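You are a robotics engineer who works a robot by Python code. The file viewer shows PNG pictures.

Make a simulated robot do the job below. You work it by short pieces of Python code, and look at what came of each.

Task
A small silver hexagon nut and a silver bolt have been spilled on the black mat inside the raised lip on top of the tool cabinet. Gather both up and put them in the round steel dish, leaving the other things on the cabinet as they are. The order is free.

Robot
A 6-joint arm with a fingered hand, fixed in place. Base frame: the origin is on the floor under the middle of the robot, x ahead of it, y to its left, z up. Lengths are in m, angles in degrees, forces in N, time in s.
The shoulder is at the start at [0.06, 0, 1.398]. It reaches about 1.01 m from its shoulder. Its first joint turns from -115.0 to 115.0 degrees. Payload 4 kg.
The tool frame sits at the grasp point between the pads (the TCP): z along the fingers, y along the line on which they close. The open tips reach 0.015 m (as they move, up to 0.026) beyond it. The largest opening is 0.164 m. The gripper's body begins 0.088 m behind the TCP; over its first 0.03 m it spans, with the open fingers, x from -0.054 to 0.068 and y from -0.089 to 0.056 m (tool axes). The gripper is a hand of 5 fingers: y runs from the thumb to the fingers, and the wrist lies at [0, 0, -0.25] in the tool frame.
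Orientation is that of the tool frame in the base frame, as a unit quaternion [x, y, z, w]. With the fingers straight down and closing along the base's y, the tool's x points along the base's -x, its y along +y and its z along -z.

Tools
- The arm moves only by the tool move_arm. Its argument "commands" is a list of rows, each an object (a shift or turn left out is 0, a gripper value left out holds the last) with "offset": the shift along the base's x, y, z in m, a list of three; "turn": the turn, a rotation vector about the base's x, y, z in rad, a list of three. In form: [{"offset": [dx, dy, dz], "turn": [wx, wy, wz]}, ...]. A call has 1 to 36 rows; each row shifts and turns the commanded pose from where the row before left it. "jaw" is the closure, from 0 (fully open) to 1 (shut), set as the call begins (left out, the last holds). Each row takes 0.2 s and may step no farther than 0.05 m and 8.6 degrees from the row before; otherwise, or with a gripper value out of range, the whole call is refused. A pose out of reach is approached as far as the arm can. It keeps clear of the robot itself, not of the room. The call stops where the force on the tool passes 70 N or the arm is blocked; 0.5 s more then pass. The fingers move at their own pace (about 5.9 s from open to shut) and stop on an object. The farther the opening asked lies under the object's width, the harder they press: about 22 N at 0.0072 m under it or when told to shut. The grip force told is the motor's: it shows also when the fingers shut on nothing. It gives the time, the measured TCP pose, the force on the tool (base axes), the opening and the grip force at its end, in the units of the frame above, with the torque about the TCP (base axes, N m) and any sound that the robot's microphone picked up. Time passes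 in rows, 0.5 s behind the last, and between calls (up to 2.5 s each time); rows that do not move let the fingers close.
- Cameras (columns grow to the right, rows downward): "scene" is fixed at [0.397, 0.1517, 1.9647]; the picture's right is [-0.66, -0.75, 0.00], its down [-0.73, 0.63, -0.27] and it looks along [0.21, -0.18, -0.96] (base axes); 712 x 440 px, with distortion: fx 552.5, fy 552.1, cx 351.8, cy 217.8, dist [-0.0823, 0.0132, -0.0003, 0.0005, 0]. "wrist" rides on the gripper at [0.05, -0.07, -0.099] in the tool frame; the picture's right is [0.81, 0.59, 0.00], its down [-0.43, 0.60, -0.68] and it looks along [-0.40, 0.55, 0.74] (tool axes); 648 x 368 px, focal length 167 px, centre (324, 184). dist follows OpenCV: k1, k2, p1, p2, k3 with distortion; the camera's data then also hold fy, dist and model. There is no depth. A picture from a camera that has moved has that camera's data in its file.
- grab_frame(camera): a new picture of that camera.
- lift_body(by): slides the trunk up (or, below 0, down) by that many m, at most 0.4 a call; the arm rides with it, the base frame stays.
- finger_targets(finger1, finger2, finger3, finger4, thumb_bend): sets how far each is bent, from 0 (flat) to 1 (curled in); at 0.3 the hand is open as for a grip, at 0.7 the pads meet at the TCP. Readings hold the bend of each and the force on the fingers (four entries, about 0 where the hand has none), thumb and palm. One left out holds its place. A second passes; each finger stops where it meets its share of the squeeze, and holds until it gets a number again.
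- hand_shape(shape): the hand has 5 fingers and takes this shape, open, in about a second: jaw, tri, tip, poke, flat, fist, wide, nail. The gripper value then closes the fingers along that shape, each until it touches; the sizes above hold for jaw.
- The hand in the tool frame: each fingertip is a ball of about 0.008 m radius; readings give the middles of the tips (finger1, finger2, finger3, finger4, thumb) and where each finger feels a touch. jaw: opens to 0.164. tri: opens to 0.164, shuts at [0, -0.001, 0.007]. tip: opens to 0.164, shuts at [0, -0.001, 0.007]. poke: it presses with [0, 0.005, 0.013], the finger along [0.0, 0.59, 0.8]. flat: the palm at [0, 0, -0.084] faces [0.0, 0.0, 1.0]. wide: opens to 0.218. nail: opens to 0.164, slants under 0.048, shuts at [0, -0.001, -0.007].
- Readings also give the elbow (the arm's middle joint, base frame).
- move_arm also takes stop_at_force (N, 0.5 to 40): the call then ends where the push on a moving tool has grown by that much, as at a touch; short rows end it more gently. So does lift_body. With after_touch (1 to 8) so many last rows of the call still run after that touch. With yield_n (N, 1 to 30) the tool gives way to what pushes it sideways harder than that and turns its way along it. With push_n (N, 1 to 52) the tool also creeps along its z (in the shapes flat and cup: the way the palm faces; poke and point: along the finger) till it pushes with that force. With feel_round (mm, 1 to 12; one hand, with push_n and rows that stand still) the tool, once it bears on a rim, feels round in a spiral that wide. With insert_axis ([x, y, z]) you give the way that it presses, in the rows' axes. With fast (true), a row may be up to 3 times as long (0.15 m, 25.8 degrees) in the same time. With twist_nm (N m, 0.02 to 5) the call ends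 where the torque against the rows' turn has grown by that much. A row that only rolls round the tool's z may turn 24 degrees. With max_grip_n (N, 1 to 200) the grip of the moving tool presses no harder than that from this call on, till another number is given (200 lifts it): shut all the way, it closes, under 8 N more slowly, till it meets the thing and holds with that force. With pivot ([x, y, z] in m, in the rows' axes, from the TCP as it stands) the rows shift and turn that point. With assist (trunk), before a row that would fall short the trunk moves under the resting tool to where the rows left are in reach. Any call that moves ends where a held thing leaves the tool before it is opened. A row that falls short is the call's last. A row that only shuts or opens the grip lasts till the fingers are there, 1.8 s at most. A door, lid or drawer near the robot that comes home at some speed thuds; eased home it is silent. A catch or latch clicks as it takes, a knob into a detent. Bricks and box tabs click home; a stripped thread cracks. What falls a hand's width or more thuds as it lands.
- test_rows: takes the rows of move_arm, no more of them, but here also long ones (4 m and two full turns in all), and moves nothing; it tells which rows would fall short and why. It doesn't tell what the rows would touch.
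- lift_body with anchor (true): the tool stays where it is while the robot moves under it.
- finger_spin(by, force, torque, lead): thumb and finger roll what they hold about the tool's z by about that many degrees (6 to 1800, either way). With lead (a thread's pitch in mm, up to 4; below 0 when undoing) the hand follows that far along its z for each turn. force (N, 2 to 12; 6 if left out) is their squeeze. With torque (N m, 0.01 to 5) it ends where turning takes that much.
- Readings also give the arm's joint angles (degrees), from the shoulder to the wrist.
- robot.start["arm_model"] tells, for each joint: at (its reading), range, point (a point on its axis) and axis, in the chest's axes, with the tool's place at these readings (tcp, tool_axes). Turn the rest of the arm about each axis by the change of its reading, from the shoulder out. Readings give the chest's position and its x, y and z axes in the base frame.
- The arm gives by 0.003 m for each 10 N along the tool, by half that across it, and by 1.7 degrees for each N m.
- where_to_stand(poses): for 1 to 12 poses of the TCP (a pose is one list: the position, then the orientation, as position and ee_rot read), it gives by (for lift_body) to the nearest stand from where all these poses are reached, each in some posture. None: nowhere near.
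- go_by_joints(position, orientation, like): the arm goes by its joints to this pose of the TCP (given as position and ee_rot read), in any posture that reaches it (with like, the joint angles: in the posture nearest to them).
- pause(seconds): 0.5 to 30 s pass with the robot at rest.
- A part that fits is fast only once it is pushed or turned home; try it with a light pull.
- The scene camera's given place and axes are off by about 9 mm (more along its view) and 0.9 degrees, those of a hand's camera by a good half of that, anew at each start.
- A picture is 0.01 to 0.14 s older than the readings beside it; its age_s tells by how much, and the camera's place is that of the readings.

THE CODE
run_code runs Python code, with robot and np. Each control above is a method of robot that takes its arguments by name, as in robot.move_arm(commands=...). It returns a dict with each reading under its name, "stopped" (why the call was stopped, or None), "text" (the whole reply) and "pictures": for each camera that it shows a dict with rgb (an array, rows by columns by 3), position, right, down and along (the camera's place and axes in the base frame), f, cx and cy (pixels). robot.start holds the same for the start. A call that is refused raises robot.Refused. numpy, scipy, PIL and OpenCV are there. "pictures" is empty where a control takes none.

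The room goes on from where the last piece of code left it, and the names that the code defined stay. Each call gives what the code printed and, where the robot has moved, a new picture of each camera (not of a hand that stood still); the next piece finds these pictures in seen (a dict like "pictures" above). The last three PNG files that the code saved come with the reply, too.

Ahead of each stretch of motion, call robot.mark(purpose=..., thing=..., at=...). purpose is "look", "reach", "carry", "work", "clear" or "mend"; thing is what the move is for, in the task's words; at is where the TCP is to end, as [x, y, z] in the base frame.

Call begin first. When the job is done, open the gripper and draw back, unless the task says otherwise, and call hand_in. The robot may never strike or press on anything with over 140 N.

Request:
begin()

```text
The code runs in /workdir/runs/start0.
time: 0.0
position: [0.4229, -0.3017, 1.3094]
ee_rot: [0.0, 1.0, 0.0, 0.0]
force: [-0.8, 0.4, 0.6]
torque: [0.02, -0.01, 0.01]
opening: 0.1642
grasp_force: 0.1
shape: jaw
bend: [0.3, 0.3, 0.3, 0.3, 0.3]
finger forces: [0.0, 0.0, 0.1, 0.1, 0.0, 0.1]
fingertips: [[0.0855, -0.0283, 0.0073], [0.0536, 0.0727, 0.0073], [-0.0527, 0.073, 0.0067], [-0.0856, -0.0271, 0.0067], [0.0009, -0.0903, 0.0064]]
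joint angles: [39.8, 10.8, 0.0, 110.4, 0.0, 58.8, -129.8]
elbow: [0.1395, -0.0679, 1.7352]
trunk travel left (down, up): [-0.926, 0.064]
chest position: [0.0007, 0.0005, 1.3984]
chest axes: [[1.0, 0.0, -0.0008], [0.0, 1.0, 0.0001], [0.0008, -0.0001, 1.0]]
at 0 s; pictures: scene, wrist
```

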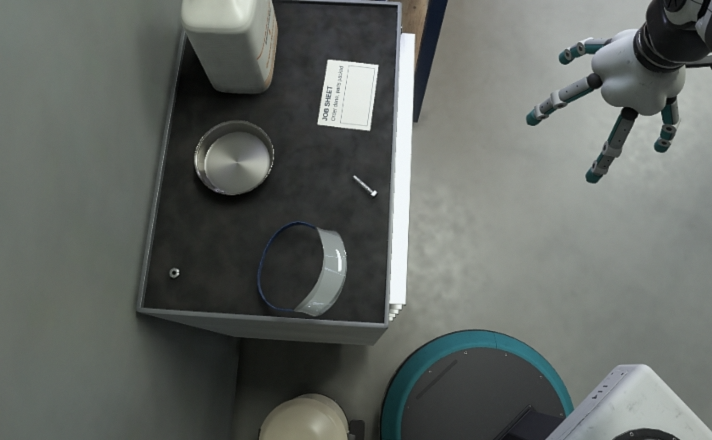

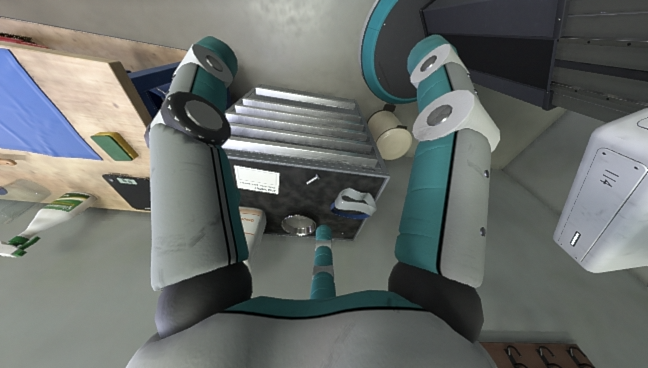

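```python
from PIL import Image
import cv2
s=robot.start
print(s.keys())
for k,v in s.items():
    if k not in('pictures','text'): print(k,v)
for c,p in s['pictures'].items():
    print(c,{k:v for k,v in p.items() if k!='rgb'},p['rgb'].shape)
sc=s['pictures']['scene'];wr=s['pictures']['wrist']
Image.fromarray(sc['rgb']).crop((120,0,440,350)).resize((1280,1400),Image.BICUBIC).save('a.png')
Image.fromarray(wr['rgb']).crop((210,130,410,260)).resize((1400,910),Image.BICUBIC).save('b.png')
```

```text
dict_keys(['stopped', 'text', 'time', 'position', 'ee_rot', 'force', 'torque', 'opening', 'grasp_force', 'shape', 'bend', 'finger forces', 'fingertips', 'joint angles', 'elbow', 'trunk travel left (down, up)', 'chest position', 'chest axes', 'pictures', 'arm_model'])
stopped None
time 0.0
position [0.4229, -0.3017, 1.3094]
ee_rot [0.0, 1.0, 0.0, 0.0]
force [-0.8, 0.4, 0.6]
torque [0.02, -0.01, 0.01]
opening 0.1642
grasp_force 0.1
shape jaw
bend [0.3, 0.3, 0.3, 0.3, 0.3]
finger forces [0.0, 0.0, 0.1, 0.1, 0.0, 0.1]
fingertips [[0.0855, -0.0283, 0.0073], [0.0536, 0.0727, 0.0073], [-0.0527, 0.073, 0.0067], [-0.0856, -0.0271, 0.0067], [0.0009, -0.0903, 0.0064]]
joint angles [39.8, 10.8, 0.0, 110.4, 0.0, 58.8, -129.8]
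elbow [0.1395, -0.0679, 1.7352]
trunk travel left (down, up) [-0.926, 0.064]
chest position [0.0007, 0.0005, 1.3984]
chest axes [[1.0, 0.0, -0.0008], [0.0, 1.0, 0.0001], [0.0008, -0.0001, 1.0]]
arm_model {'at': [39.8, 10.82, 0.0, 110.35, -0.01, 58.83, -129.78], 'range': [[-112.0, 112.0], [-18.0, 155.0], [0.0, 0.0], [2.0, 147.0], [-164.0, 164.0], [-81.0, 81.0], [-172.0, 172.0]], 'point': [[0.059, 0.0002, -0.0996], [0.0589, 0.0002, 0.0004], [0.074, -0.0125, 0.1043], [0.1389, -0.0666, 0.3396], [0.2394, -0.1504, 0.3061], [0.4203, -0.301, 0.164], [0.4203, -0.301, 0.094]], 'axis': [[0.0008, -0.0001, -1.0], [0.64, 0.7683, 0.0004], [0.0, 0.0, 0.0], [0.64, 0.7683, 0.0004], [0.6579, -0.5477, -0.5169], [0.64, 0.7684, 0.0003], [0.0008, -0.0002, -1.0]], 'slides': [False, False, False, False, False, False, False], 'tcp': [0.4205, -0.301, -0.086], 'tool_axes': [[-1.0, 0.0002, -0.0008], [0.0002, 1.0, -0.0002], [0.0008, -0.0002, -1.0]]}
scene {'position': array([0.397 , 0.1517, 1.9647]), 'right': array([-0.6562, -0.7546,  0.    ]), 'down': array([-0.7258,  0.6312, -0.2735]), 'along': array([ 0.2064, -0.1795, -0.9619]), 'f': 552.5, 'cx': 351.8, 'cy': 217.8, 'fy': 552.1, 'dist': array([-0.0823,  0.0132, -0.0003,  0.0005,  0.    ]), 'model': 'radial', 'age_s': 0.122} (440, 712, 3)
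wrist {'position': array([ 0.3736, -0.3709,  1.4112]), 'right': array([-8.083e-01,  5.887e-01,  4.000e-04]), 'down': array([0.4335, 0.5947, 0.6771]), 'along': array([ 0.3983,  0.5475, -0.7359]), 'f': 167.3, 'cx': 324.0, 'cy': 184.0, 'age_s': 0.123} (368, 648, 3)
at 0 s; pictures: a.png, b.png
```

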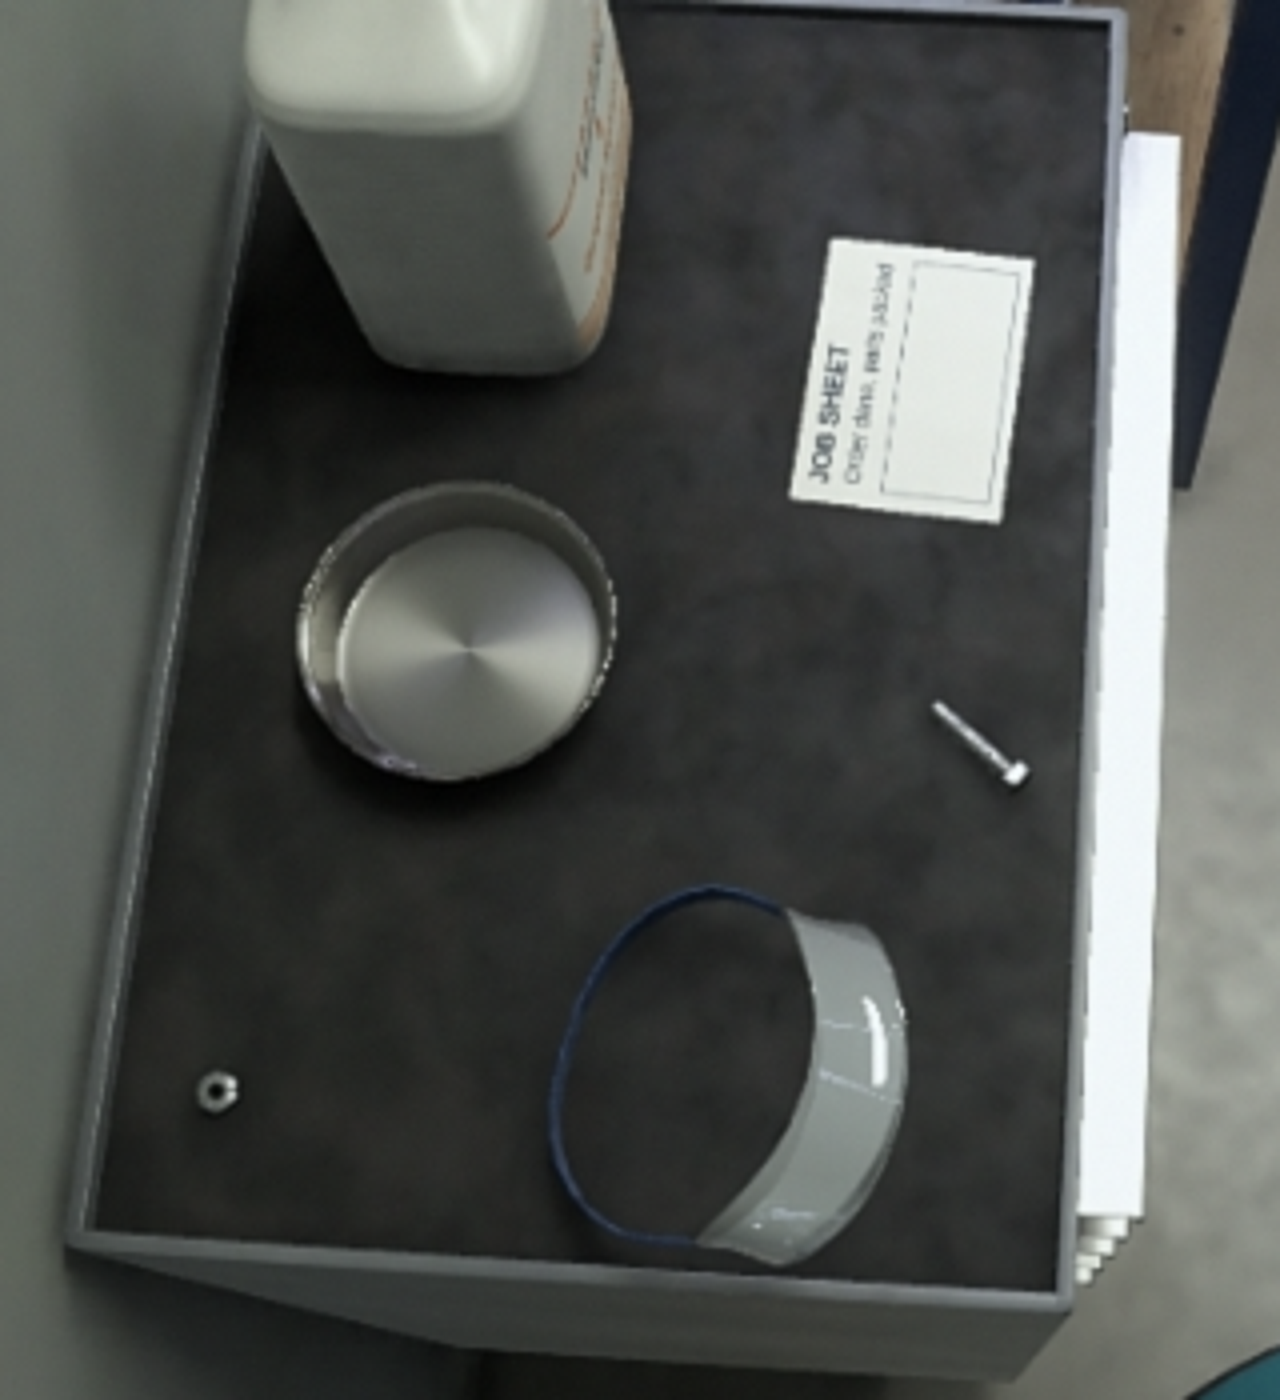

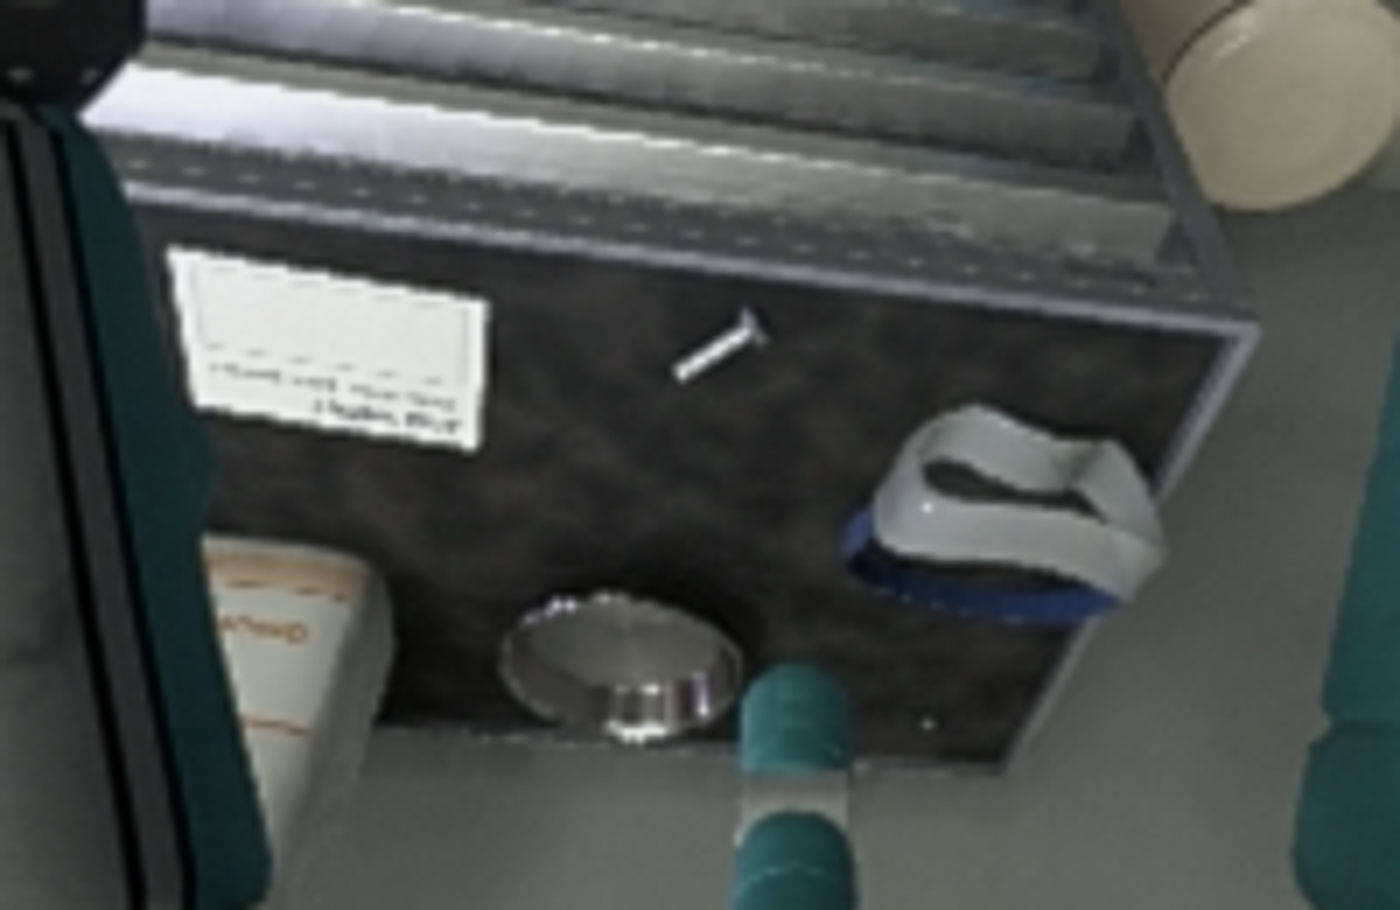

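```python
from scipy.spatial.transform import Rotation as Rot
np.set_printoptions(precision=4,suppress=True)
def ray(p,u,v):
    if 'dist' in p:
        K=np.array([[p['f'],0,p['cx']],[0,p['fy'],p['cy']],[0,0,1]])
        x,y=cv2.undistortPoints(np.array([[[u,v]]],float),K,np.array(p['dist']))[0,0]
    else:
        x=(u-p['cx'])/p['f'];y=(v-p['cy'])/p['f']
    d=x*np.array(p['right'])+y*np.array(p['down'])+np.array(p['along'])
    return np.array(p['position']),d/np.linalg.norm(d)
def proj(p,X):
    d=np.array(X)-p['position'];c=np.array([d@p['right'],d@p['down'],d@p['along']])
    if 'dist' in p:
        K=np.array([[p['f'],0,p['cx']],[0,p['fy'],p['cy']],[0,0,1]])
        return cv2.projectPoints(c[None],np.zeros(3),np.zeros(3),K,np.array(p['dist']))[0][0,0]
    return np.array([p['cx']+p['f']*c[0]/c[2],p['cy']+p['f']*c[1]/c[2]])
def onz(p,u,v,z):
    o,d=ray(p,u,v);return o+d*(z-o[2])/d[2]
def tri(rs):
    A=np.zeros((3,3));b=np.zeros(3)
    for o,d in rs:
        M=np.eye(3)-np.outer(d,d);A+=M;b+=M@o
    X=np.linalg.solve(A,b)
    return X,[np.linalg.norm(np.cross(X-o,d)) for o,d in rs]
S=lambda x,y:(120+(x+.5)/4-.5,(y+.5)/4-.5)
W=lambda x,y:(210+(x+.5)/7-.5,130+(y+.5)/7-.5)
prs={'sheet1':((1034,259),(167,246)),'sheet2':((1000,522),(487,301)),'sheet3':((790,498),(478,451)),'tip':((937,706),(678,378)),'head':((1017,773),(752,328)),'nut':((217,1091),(927,722)),'cornerF':((1070,1310),(1258,322)),'cornerB':((68,1245),(1005,772)),'dishrim':((457,630),(622,665))}
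for k,(a,b) in prs.items():
    print(k,*tri([ray(sc,*S(*a)),ray(wr,*W(*b))]))
R0=Rot.from_quat(s['ee_rot']).as_matrix()
for t in s['fingertips']:
    X=np.array(s['position'])+R0@np.array(t);print(X,proj(sc,X),proj(wr,X))
Image.fromarray(sc['rgb']).crop((500,0,712,200)).resize((1272,1200),Image.BICUBIC).save('a.png')
```

```text
sheet1 [ 0.8179 -0.2861  0.9612] [np.float64(0.008520953697066569), np.float64(0.00852095369706665)]
sheet2 [ 0.7161 -0.1744  0.966 ] [np.float64(0.008428765440212824), np.float64(0.00842876544021305)]
sheet3 [ 0.7941 -0.1046  0.9685] [np.float64(0.0072717038606990156), np.float64(0.007271703860698638)]
tip [ 0.6631 -0.0871  0.9775] [np.float64(0.005537447154895414), np.float64(0.005537447154895256)]
head [ 0.6119 -0.0929  0.9802] [np.float64(0.006052815595284681), np.float64(0.006052815595284527)]
nut [0.7443 0.2838 0.9616] [np.float64(0.004890029202449045), np.float64(0.0048900292024488335)]
cornerF [0.4124 0.0522 0.9752] [np.float64(0.004182008828807498), np.float64(0.004182008828807634)]
cornerB [0.733  0.3785 0.9613] [np.float64(0.003893972837577907), np.float64(0.0038939728375777948)]
dishrim [0.8344 0.064  0.9979] [np.float64(0.006086820138760856), np.float64(0.006086820138761032)]
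[ 0.3374 -0.33    1.3021] [656.6096 157.5638] [425.0208  60.3346]
[ 0.3693 -0.229   1.3021] [589.3447 187.4889] [417.1105 193.2633]
[ 0.4756 -0.2287  1.3027] [530.3591 129.8215] [325.0318 230.664 ]
[ 0.5085 -0.3288  1.3027] [562.4968  70.0121] [233.956  194.7356]
[ 0.422 -0.392  1.303] [638.6071  86.5527] [225.1969  59.8339]
at 0 s; pictures: a.png
```

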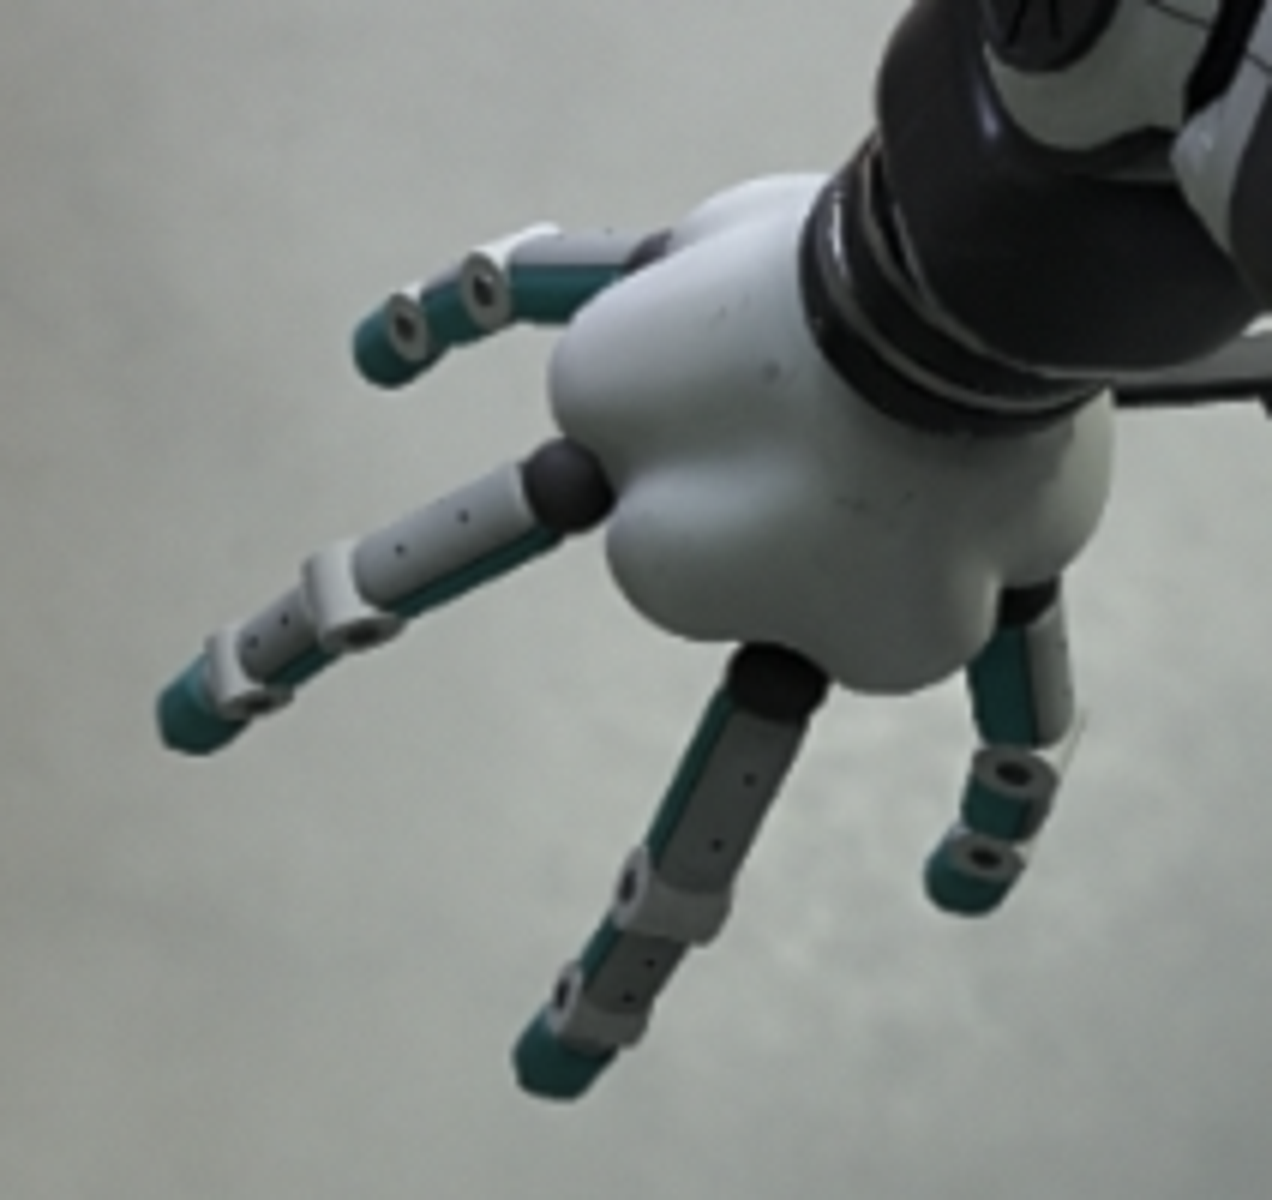

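```python
def crop(p,box,sc_,name,pts=()):
    im=Image.fromarray(p['rgb']).crop(box).resize(((box[2]-box[0])*sc_,(box[3]-box[1])*sc_),Image.BICUBIC)
    a=np.array(im)
    for u,v in pts:
        cv2.drawMarker(a,(int((u-box[0]+.5)*sc_),int((v-box[1]+.5)*sc_)),(255,0,0),cv2.MARKER_CROSS,14,1)
    Image.fromarray(a).save(name)
crop(wr,(130,10,520,330),4,'a.png',[proj(wr,np.array(s['position'])+R0@np.array(t)) for t in s['fingertips']])
crop(sc,(345,168,385,204),24,'b.png')
crop(sc,(160,258,190,288),24,'c.png')
```

```text
at 0 s; pictures: a.png, b.png, c.png
```

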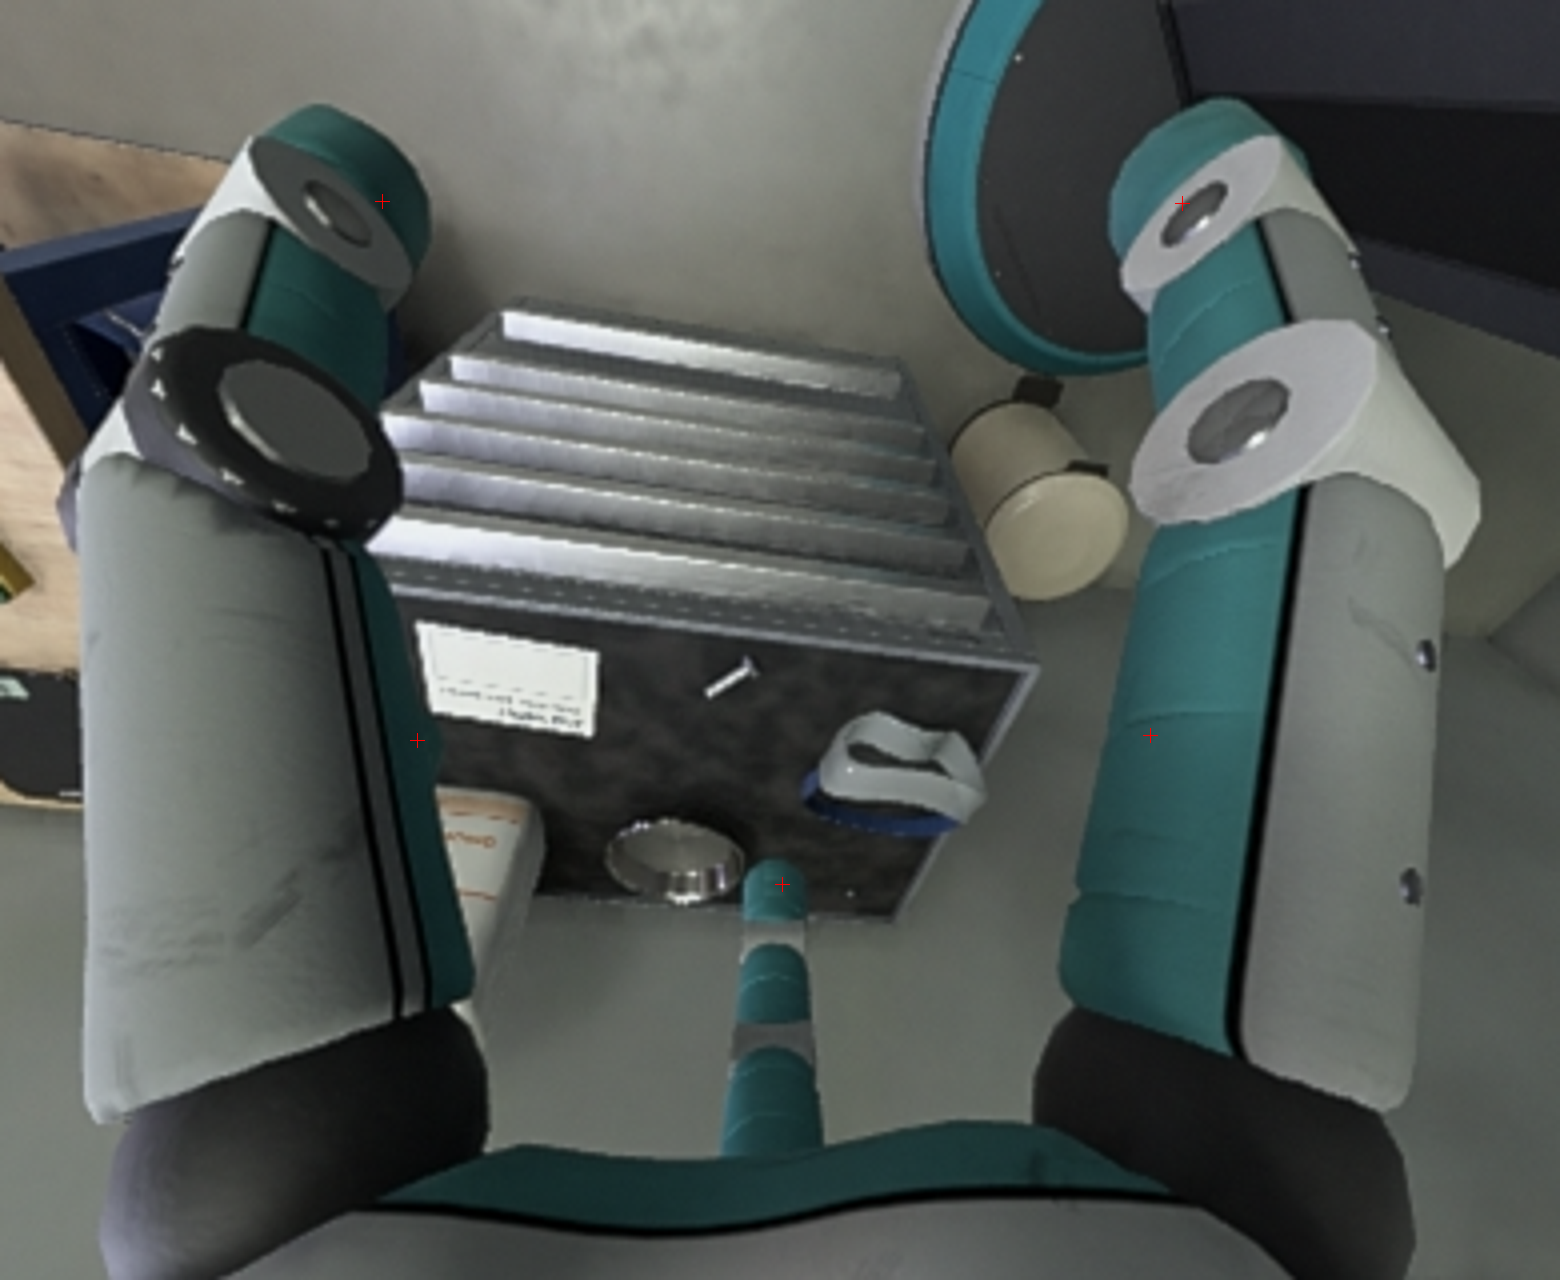

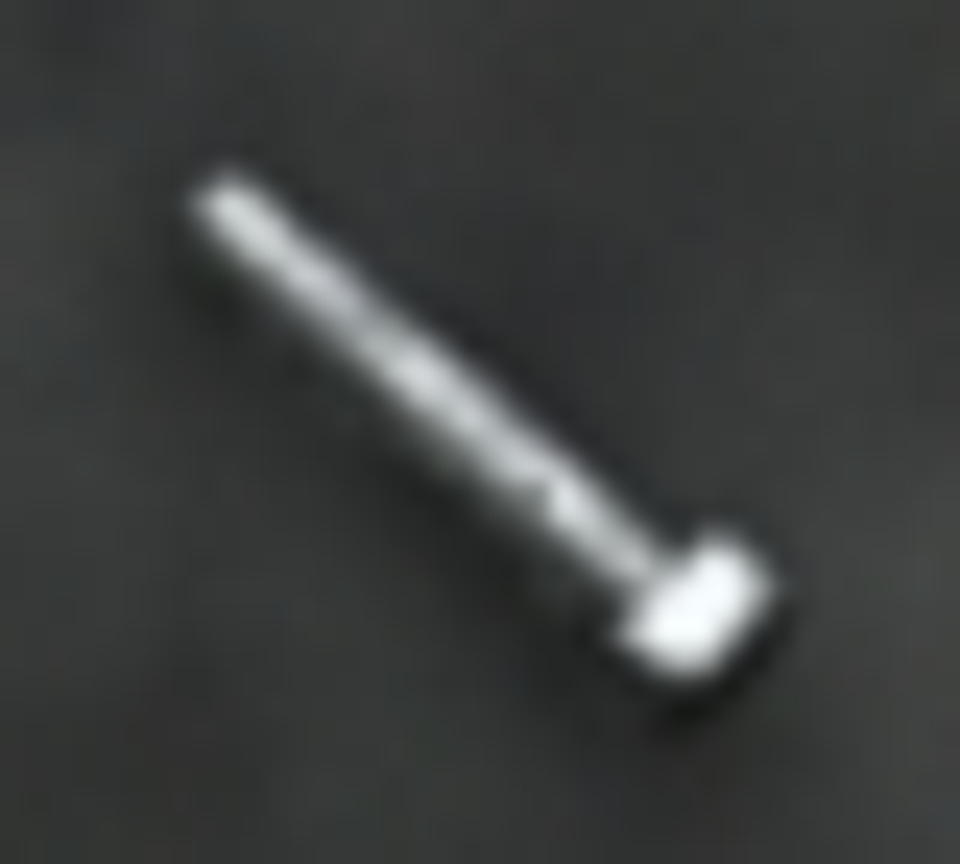

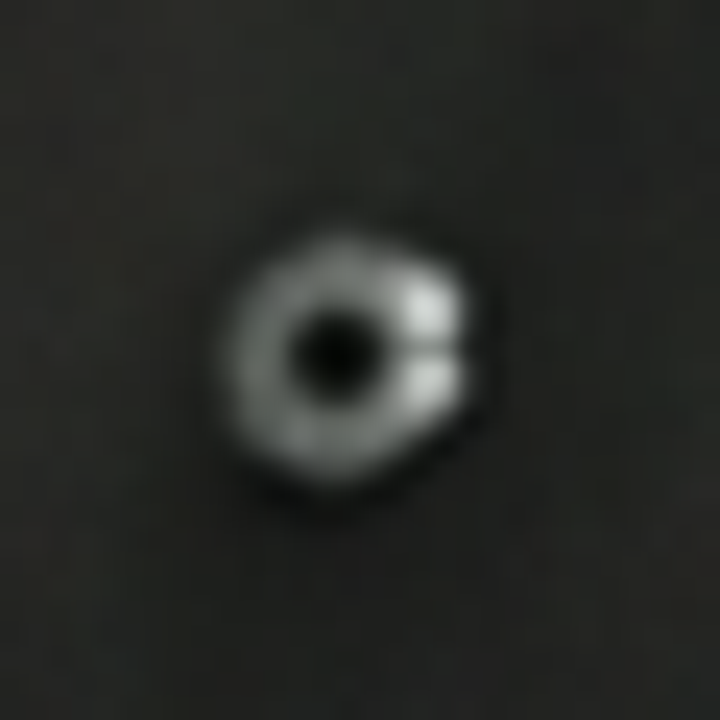

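```python
from scipy.optimize import least_squares
def corr(p,x):
    A=np.array([p['right'],p['down'],p['along']]).T
    U,_,Vt=np.linalg.svd(A);A=U@Vt
    B=A@Rot.from_rotvec(x[3:6]).as_matrix()
    q=dict(p);q['position']=np.array(p['position'])+A@x[:3];q['right'],q['down'],q['along']=B.T
    return q
obs=[] # (cam,pic,name or fixed X,uv,sigma)
for k,(a,b) in prs.items():
    sg=1.5 if k in('dishrim','sheet1') else .6
    obs+= [('s',sc,k,S(*a),sg),('w',wr,k,W(*b),sg)]
obs.append(('s',sc,'sheet4',S(833,238),.6));obs.append(('s',sc,'cornerR',S(1127,10),.8))
F6=lambda x,y:(500+(x+.5)/6-.5,(y+.5)/6-.5)
tips0=[np.array(s['position'])+R0@np.array(t) for t in s['fingertips']]
for i,uv in enumerate([(968,872),(560,1055),(198,712),(392,347)]): obs.append(('s',sc,tips0[i],F6(*uv),1.5))
obs.append(('w',wr,tips0[2],(130+775/4-.5,10+888/4-.5),1.5))
hts={'sheet1':0,'sheet2':0,'sheet3':0,'sheet4':0,'tip':.004,'head':.007,'nut':.008}
lip=['cornerF','cornerB','cornerR']
extra=[]
def BA(verbose=True):
    global cs,cw,P,zm,zl
    names=sorted({o[2] for o in obs if isinstance(o[2],str)})
    x0=[0]*12+[.965,.98]
    for n in names:
        o=[o for o in obs if isinstance(o[2],str) and o[2]==n][0];x0+=list(onz(o[1],*o[3],.97))
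    def f(x):
        P={n:x[14+3*i:17+3*i] for i,n in enumerate(names)};r=[]
        for c,p,n,uv,sg in obs:
            q=corr(p,x[:6] if c=='s' else x[6:12]);r+=list((proj(q,P[n] if isinstance(n,str) else n)-uv)/sg)
        r+=list(x[:3]/[.006,.006,.01])+list(x[3:6]/.011)+list(x[6:9]/.0035)+list(x[9:12]/.006)
        for n in names:
            if n in hts:r.append((P[n][2]-x[12]-hts[n])/.001)
            if n in lip:r.append((P[n][2]-x[13])/.001)
        for e in extra:r.append(e(x,P))
        return np.array(r)
    R=least_squares(f,x0,x_scale=.01);x=R.x
    sd=np.sqrt(np.diag(np.linalg.pinv(R.jac.T@R.jac)))
    cs,cw,zm,zl=x[:6],x[6:12],x[12],x[13];P={n:x[14+3*i:17+3*i] for i,n in enumerate(names)}
    if verbose:
        print('cs',cs,'cw',cw,'mat',zm,sd[12],'lip',zl,'cost',R.cost)
        for i,n in enumerate(names):print(n,P[n],sd[14+3*i:17+3*i])
        for i,o in enumerate(obs):
            if np.abs(R.fun[2*i:2*i+2]).max()>1.8:print('res',i,o[0],o[2],R.fun[2*i:2*i+2]*o[4])
BA()
q=corr(sc,cs)
ef=P['cornerR']-P['cornerF'];eb=P['cornerB']-P['cornerF'];print(np.linalg.norm(ef),np.linalg.norm(eb),np.degrees(np.arctan2(ef[1],ef[0])),np.degrees(np.arctan2(eb[1],eb[0])))
ef/=np.linalg.norm(ef);eb/=np.linalg.norm(eb)
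cab=lambda X:np.array([(X-P['cornerF'])@ef,(X-P['cornerF'])@eb,X[2]])
for n in P:print(n,cab(P[n]))
for uv in[(238,345),(233,430)]:print('wall',cab(onz(q,*uv,0)))
print('dish bottom',onz(q,*S(470,652),zm+.002),'rim',[onz(q,*S(*a),P['dishrim'][2]) for a in[(298,630),(617,625)]])
print('canister',[cab(onz(q,*S(*a),zm)) for a in[(385,365),(590,370)]])
a=(np.clip((sc['rgb']/255.)**.6,0,1)*255).astype('uint8');Image.fromarray(a).resize((1424,880),Image.BICUBIC).save('a.png')
```

```text
cs [-0.001   0.0045  0.0066 -0.0108 -0.0013  0.0087] cw [ 0.0011 -0.0022 -0.0007 -0.0074  0.0026 -0.0001] mat 0.9636989662810423 0.005706170527132548 lip 0.9664505300575511 cost 7.886800761053898
cornerB [0.7276 0.3843 0.9663] [0.0057 0.0079 0.0062]
cornerF [0.4085 0.0641 0.9666] [0.0026 0.004  0.0061]
cornerR [ 0.8849 -0.4129  0.9665] [0.0064 0.0046 0.0062]
dishrim [0.8281 0.0704 0.998 ] [0.0073 0.0051 0.01  ]
head [ 0.6087 -0.0841  0.971 ] [0.0033 0.003  0.0057]
nut [0.7371 0.2891 0.9712] [0.0053 0.0067 0.0058]
sheet1 [ 0.8076 -0.2775  0.9636] [0.0059 0.0038 0.0058]
sheet2 [ 0.7108 -0.1665  0.9634] [0.0042 0.0028 0.0058]
sheet3 [ 0.789  -0.0976  0.9639] [0.0051 0.0033 0.0058]
sheet4 [ 0.8848 -0.2082  0.9637] [0.0061 0.0034 0.0058]
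tip [ 0.6596 -0.0788  0.9681] [0.0038 0.0031 0.0057]
res 11 w nut [0.3166 1.1431]
0.6742149280573478 0.45206183312394616 -45.03402530259217 45.09304249064704
cornerB [-0.001   0.4521  0.9663]
cornerF [0.     0.     0.9666]
cornerR [ 0.6742 -0.0015  0.9665]
dishrim [0.292  0.3007 0.998 ]
head [0.2464 0.0364 0.971 ]
nut [0.073  0.3913 0.9712]
sheet1 [0.5238 0.0399 0.9636]
sheet2 [0.3768 0.0501 0.9634]
sheet3 [0.3833 0.1541 0.9639]
sheet4 [0.5293 0.1434 0.9637]
tip [0.2785 0.0761 0.9681]
wall [-0.0233  0.4627  0.    ]
wall [-0.3065  0.4503  0.    ]
dish bottom [0.8294 0.0699 0.9657] rim [array([0.8781, 0.1265, 0.998 ]), array([0.7799, 0.0129, 0.998 ])]
canister [array([0.445 , 0.3634, 0.9637]), array([0.4476, 0.2595, 0.9637])]
at 0 s; pictures: a.png
```

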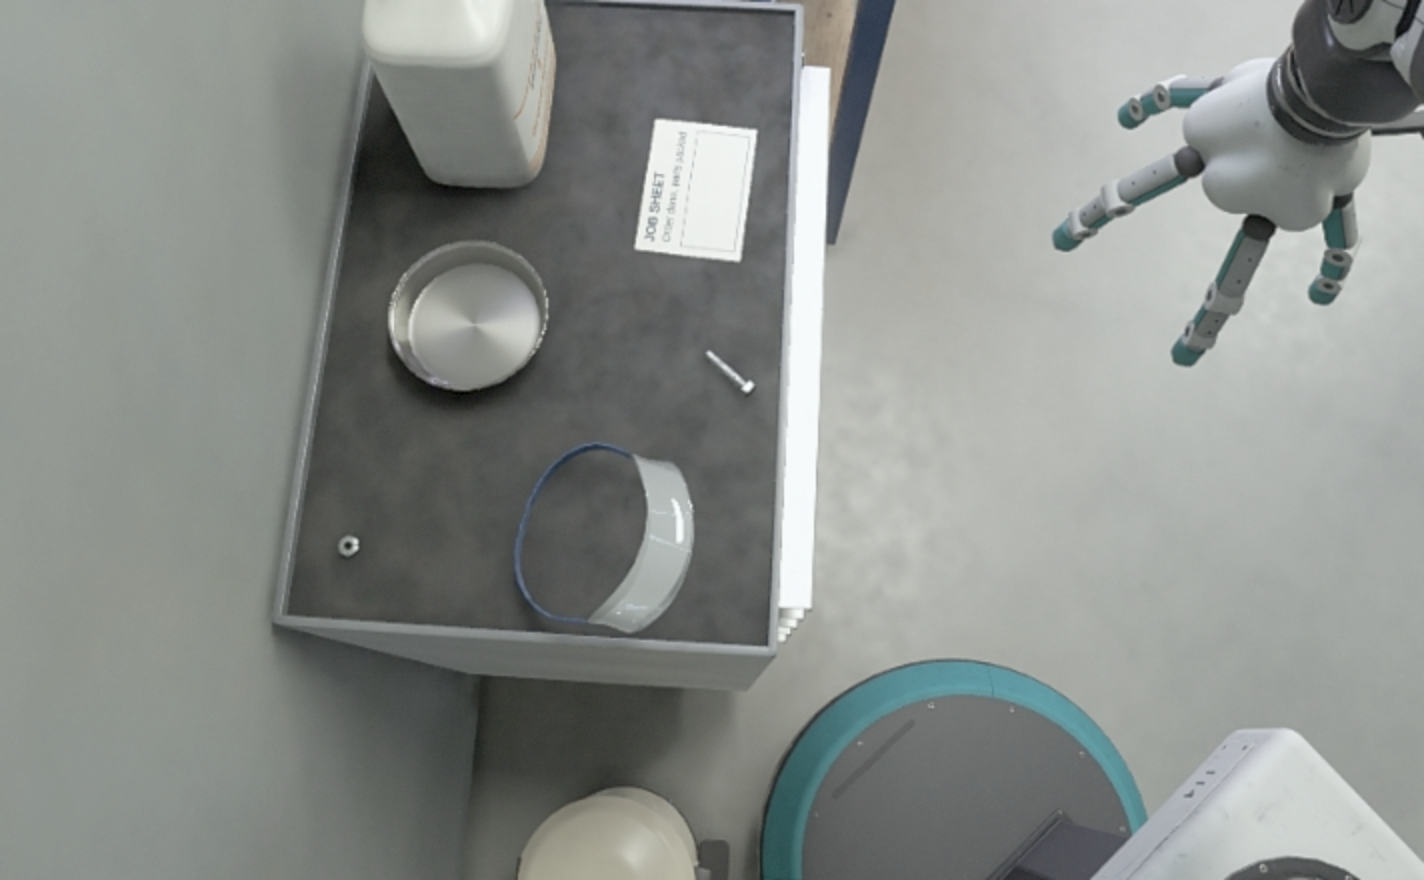

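```python
def Rz(deg): return Rot.from_euler('z',deg,degrees=True)
Q0=Rot.from_quat([0,1,0,0])
ps=[[.63,-.082,.96]+list((Rz(6)*Q0).as_quat()),[.829,.07,.98]+list((Rz(-20)*Q0).as_quat()),[.829,.07,1.08]+list((Rz(-20)*Q0).as_quat()),[.737,.289,.96]+list((Rz(-45)*Q0).as_quat())]
print(robot.where_to_stand(poses=ps)['text'])
robot.mark(purpose='reach',thing='silver bolt',at=[.63,-.082,.968])
r=robot.hand_shape(shape='nail');print(r['text'])
```

```text
by: None
time: 0.9
position: [0.4225, -0.302, 1.3098]
ee_rot: [0.0, 1.0, 0.0, -0.001]
force: [0.4, -0.9, -0.5]
torque: [-0.01, -0.01, 0.04]
opening: 0.1642
grasp_force: 0.1
shape: nail
bend: [0.0, 0.3, 0.3, 0.0, 0.23]
finger forces: [0.1, 0.0, 0.0, 0.0, 0.0, 0.1]
fingertips: [[0.1122, -0.0359, -0.0095], [0.0536, 0.0727, 0.0073], [-0.0527, 0.073, 0.0067], [-0.1125, -0.0358, -0.0106], [0.0009, -0.0903, 0.0064]]
joint angles: [39.8, 10.8, 0.0, 110.3, 0.0, 58.9, -129.8]
elbow: [0.1395, -0.0679, 1.7352]
trunk travel left (down, up): [-0.926, 0.064]
chest position: [0.0007, 0.0005, 1.3984]
chest axes: [[1.0, 0.0, -0.0008], [0.0, 1.0, 0.0001], [0.0008, -0.0001, 1.0]]
at 1 s; pictures: scene, wrist
```

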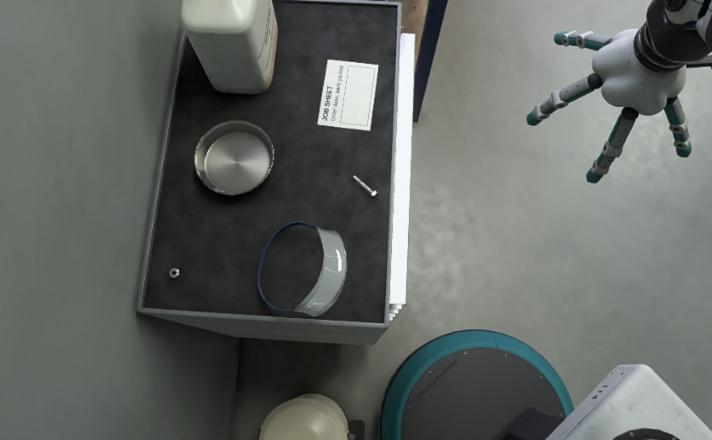

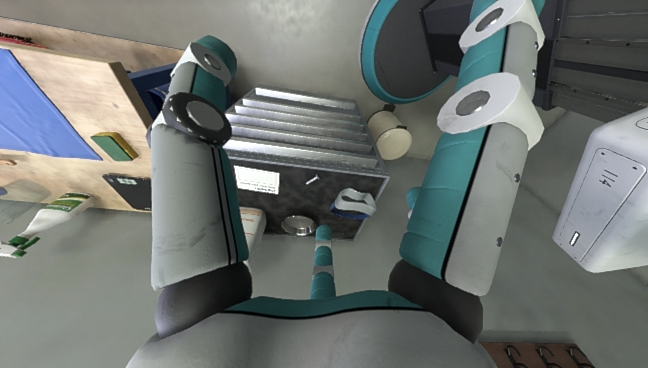

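```python
for p_ in ps: print(p_[:3],robot.where_to_stand(poses=[p_])['text'])
def lean(az,deg): # fingers point outward toward azimuth az
    a=np.radians(az);return Rot.from_rotvec(np.radians(deg)*np.array([np.sin(a),-np.cos(a),0]))
print((lean(0,10)*Q0).apply([0,0,1]))
for x in(.80,.815,.829):
  for l in(0,5,10):
    print(x,l,robot.where_to_stand(poses=[ps[0],[x,.07,.98]+list((lean(5,l)*Rz(-20)*Q0).as_quat()),[x,.07,1.05]+list((lean(5,l)*Rz(-20)*Q0).as_quat()),ps[3]])['text'])
print(robot.test_rows(commands=[{'offset':[.208,.22,-.25],'turn':[0,0,.1]},{'offset':[0,0,-.1]}])['text'])
# goggles
q=corr(sc,cs);w=corr(wr,cw)
for a,b in[((785,905),(880,545)),((865,925),(975,405)),((700,1243),(1125,598)),((780,1265),(1160,550))]:
    print(*tri([ray(q,*S(*a)),ray(w,*W(*b))]))
for a in[(785,905),(865,925),(905,1020),(880,1160),(780,1265),(700,1243),(550,1110),(600,970),(710,888)]:print(a,onz(q,*S(*a),zm),onz(q,*S(*a),zm+.07))
```

```text
[0.63, -0.082, 0.96] by: 0.0
[0.829, 0.07, 0.98] by: None
[0.829, 0.07, 1.08] by: None
[0.737, 0.289, 0.96] by: None
[ 0.1736  0.     -0.9848]
0.8 0 by: None
0.8 5 by: None
0.8 10 by: None
0.815 0 by: None
0.815 5 by: None
0.815 10 by: None
0.829 0 by: None
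0.829 5 by: None
0.829 10 by: None
every row is in reach
fingertips at the last pose, as now bent (base frame): [[0.522, -0.128, 0.972], [0.569, -0.014, 0.955], [0.675, -0.003, 0.955], [0.745, -0.106, 0.972], [0.638, -0.171, 0.955]]
[0.6206 0.0441 1.0192] [np.float64(0.00017813151888177486), np.float64(0.00017813151888190271)]
[0.5729 0.0234 0.9771] [np.float64(0.02610971581175907), np.float64(0.026109715811759204)]
[0.5352 0.1665 1.0164] [np.float64(0.0026345020758912784), np.float64(0.0026345020758913587)]
[0.5053 0.1472 1.0097] [np.float64(0.0014070204731447132), np.float64(0.0014070204731449199)]
(785, 905) [0.6337 0.0376 0.9637] [0.617  0.0458 1.0337]
(865, 925) [0.6019 0.0161 0.9637] [0.5874 0.0258 1.0337]
(905, 1020) [0.5559 0.0318 0.9637] [0.5446 0.0404 1.0337]
(880, 1160) [0.5151 0.0827 0.9637] [0.5067 0.0878 1.0337]
(780, 1265) [0.5092 0.1472 0.9637] [0.5012 0.1477 1.0337]
(700, 1243) [0.5403 0.1677 0.9637] [0.5301 0.1667 1.0337]
(550, 1110) [0.6314 0.1804 0.9637] [0.6148 0.1785 1.0337]
(600, 970) [0.6668 0.1218 0.9637] [0.6477 0.1241 1.0337]
(710, 888) [0.6631 0.0585 0.9637] [0.6443 0.0652 1.0337]
at 1 s; pictures: scene, wrist
```

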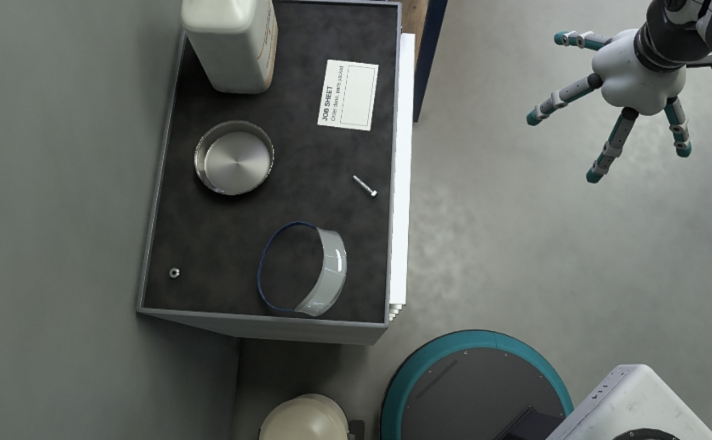

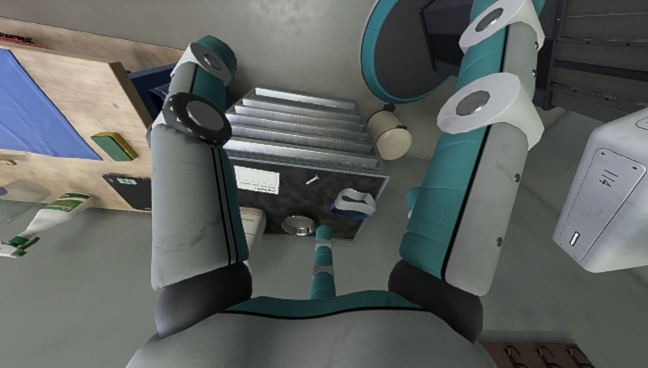

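```python
am=s['arm_model']
def fk(qd,chz=1.3984):
    T=np.eye(4);pts=[]
    for i in range(7):
        ax=np.array(am['axis'][i]);pt=np.array(am['point'][i]);pts.append(T[:3,:3]@pt+T[:3,3])
        if np.linalg.norm(ax)<.5:continue
        Rr=Rot.from_rotvec(ax/np.linalg.norm(ax)*np.radians(qd[i]-am['at'][i])).as_matrix()
        M=np.eye(4);M[:3,:3]=Rr;M[:3,3]=pt-Rr@pt;T=T@M
    o=np.array([.0007,.0005,chz])
    return T[:3,:3]@am['tcp']+T[:3,3]+o,T[:3,:3]@np.array(am['tool_axes']).T,np.array(pts)+o
idx=[0,1,3,4,5,6]
def ik(X,Rq,chz=1.3984):
    def f(v):
        qd=np.zeros(7);qd[idx]=v;p,Rm,_=fk(qd,chz)
        return np.r_[(p-X)*1000,np.degrees((Rot.from_matrix(Rm)*Rq.inv()).as_rotvec())*4]
    rg=np.array(am['range'])[idx]
    R=least_squares(f,[0,50,60,0,60,-100],bounds=(rg[:,0],rg[:,1]));return R.x.round(1),round(np.linalg.norm(R.fun),1)
for chz in(1.3984,1.35,1.30,1.26):
    print('chest',chz)
    print(' bolt',ik([.63,-.082,.96],Rz(6)*Q0,chz))
    for l in(0,5,10):
        print(' nut',l,ik([.737,.289,.963],lean(45,l)*Rz(-45)*Q0,chz),ik([.737,.289,1.05],lean(45,l)*Rz(-45)*Q0,chz))
    for l in(10,15):
        print(' dish',l,ik([.82,.07,.98],lean(5,l)*Rz(-30)*Q0,chz),ik([.82,.07,1.05],lean(5,l)*Rz(-30)*Q0,chz))
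for l in(0,2,4,6,8,10):
    print(l,[robot.where_to_stand(poses=[[.737,.289,.963]+list((lean(45,l)*Rz(y)*Q0).as_quat())])['text'] for y in(-45,-15,135)])
```

```text
chest 1.3984
 bolt (array([   8.3,   61.7,   86.3,   -0. ,   32. , -104.2]), np.float64(0.0))
 nut 0 (array([-23.1,  93.8,  19.6,   0. ,  66.7, -21.9]), np.float64(0.0)) (array([-23.1,  77.9,  37. ,   0. ,  65.1, -21.9]), np.float64(0.0))
 nut 5 (array([-22.4,  83.9,  38.9,   2.4,  52.7, -24. ]), np.float64(0.0)) (array([-22.4,  72.2,  48.3,   2.4,  55. , -23.9]), np.float64(0.0))
 nut 10 (array([-21.7,  79.1,  49. ,   5.8,  42.9, -27.2]), np.float64(0.0)) (array([-21.7,  68.1,  56.7,   5.5,  46.2, -26.7]), np.float64(0.0))
 dish 10 (array([ -5.2,  82.9,  38.5,  -0. ,  48.6, -54.7]), np.float64(0.0)) (array([ -5.2,  73.5,  46.1,  -0. ,  50.4, -54.7]), np.float64(0.0))
 dish 15 (array([ -5.2,  78. ,  49.2,  -0.1,  37.8, -54.7]), np.float64(0.0)) (array([ -5.2,  69.2,  55.3,  -0.1,  40.5, -54.7]), np.float64(0.0))
chest 1.35
 bolt (array([   8.3,   55.4,   89.6,   -0. ,   35. , -104.2]), np.float64(0.0))
 nut 0 (array([-23.1,  83.4,  32.3,   0. ,  64.4, -21.9]), np.float64(0.0)) (array([-23.1,  72.5,  40.2,   0. ,  67.4, -21.9]), np.float64(0.0))
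 nut 5 (array([-22.4,  76.9,  45.1,   2.4,  53.5, -23.9]), np.float64(0.0)) (array([-22.4,  67. ,  50.7,   2.3,  57.7, -23.7]), np.float64(0.0))
 nut 10 (array([-21.7,  72.6,  54. ,   5.7,  44.4, -27. ]), np.float64(0.0)) (array([-21.7,  63. ,  58.8,   5.2,  49.1, -26.4]), np.float64(0.0))
 dish 10 (array([ -5.2,  76.2,  44.3,  -0. ,  49.6, -54.7]), np.float64(0.0)) (array([ -5.2,  68.3,  48.7,  -0. ,  53. , -54.8]), np.float64(0.0))
 dish 15 (array([ -5.2,  71.7,  53.9,  -0.1,  39.5, -54.7]), np.float64(0.0)) (array([ -5.2,  64. ,  57.6,  -0.1,  43.4, -54.7]), np.float64(0.0))
chest 1.3
 bolt (array([   8.3,   49.4,   91.9,   -0. ,   38.8, -104.2]), np.float64(0.0))
 nut 0 (array([-23.1,  76.5,  38. ,   0. ,  65.5, -21.9]), np.float64(0.0)) (array([-23.1,  68. ,  41.2,   0. ,  70.8, -21.9]), np.float64(0.0))
 nut 5 (array([-22.4,  70.9,  49. ,   2.3,  55.6, -23.8]), np.float64(0.0)) (array([-22.4,  62.6,  51.5,   2.2,  61.3, -23.6]), np.float64(0.0))
 nut 10 (array([-21.7,  66.8,  57.3,   5.4,  46.8, -26.7]), np.float64(0.0)) (array([-21.7,  58.5,  59.6,   5. ,  52.9, -26. ]), np.float64(0.0))
 dish 10 (array([ -5.2,  70.4,  47.8,  -0. ,  51.9, -54.7]), np.float64(0.0)) (array([ -5.2,  63.8,  49.6,  -0. ,  56.6, -54.8]), np.float64(0.0))
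 dish 15 (array([ -5.2,  66.1,  56.8,  -0.1,  42.1, -54.7]), np.float64(0.0)) (array([ -5.2,  59.4,  58.6,  -0.1,  47.1, -54.7]), np.float64(0.0))
chest 1.26
 bolt (array([   8.3,   44.8,   93.1,   -0. ,   42.2, -104.2]), np.float64(0.0))
 nut 0 (array([-23.1,  72.2,  40.3,   0. ,  67.5, -21.9]), np.float64(0.0)) (array([-23.1,  65.3,  40.6,   0. ,  74.2, -21.9]), np.float64(0.0))
 nut 5 (array([-22.4,  66.8,  50.8,   2.3,  57.9, -23.7]), np.float64(0.0)) (array([-22.4,  59.7,  51. ,   2.1,  64.7, -23.4]), np.float64(0.0))
 nut 10 (array([-21.7,  62.7,  58.9,   5.2,  49.3, -26.4]), np.float64(0.0)) (array([-21.7,  55.4,  59.3,   4.8,  56.3, -25.6]), np.float64(0.0))
 dish 10 (array([ -5.2,  66.4,  49.3,  -0. ,  54.4, -54.8]), np.float64(0.0)) (array([ -5.2,  60.9,  49.2,  -0. ,  59.9, -54.8]), np.float64(0.0))
 dish 15 (array([ -5.2,  62.1,  58.2,  -0.1,  44.8, -54.7]), np.float64(0.0)) (array([ -5.2,  56.3,  58.3,  -0.1,  50.4, -54.7]), np.float64(0.0))
0 ['by: None', 'by: None', 'by: None']
2 ['by: None', 'by: None', 'by: None']
4 ['by: -0.2', 'by: -0.2', 'by: -0.2']
6 ['by: -0.1', 'by: -0.1', 'by: -0.1']
8 ['by: -0.1', 'by: -0.1', 'by: -0.1']
10 ['by: -0.1', 'by: -0.1', 'by: -0.1']
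at 1 s; pictures: scene, wrist
```

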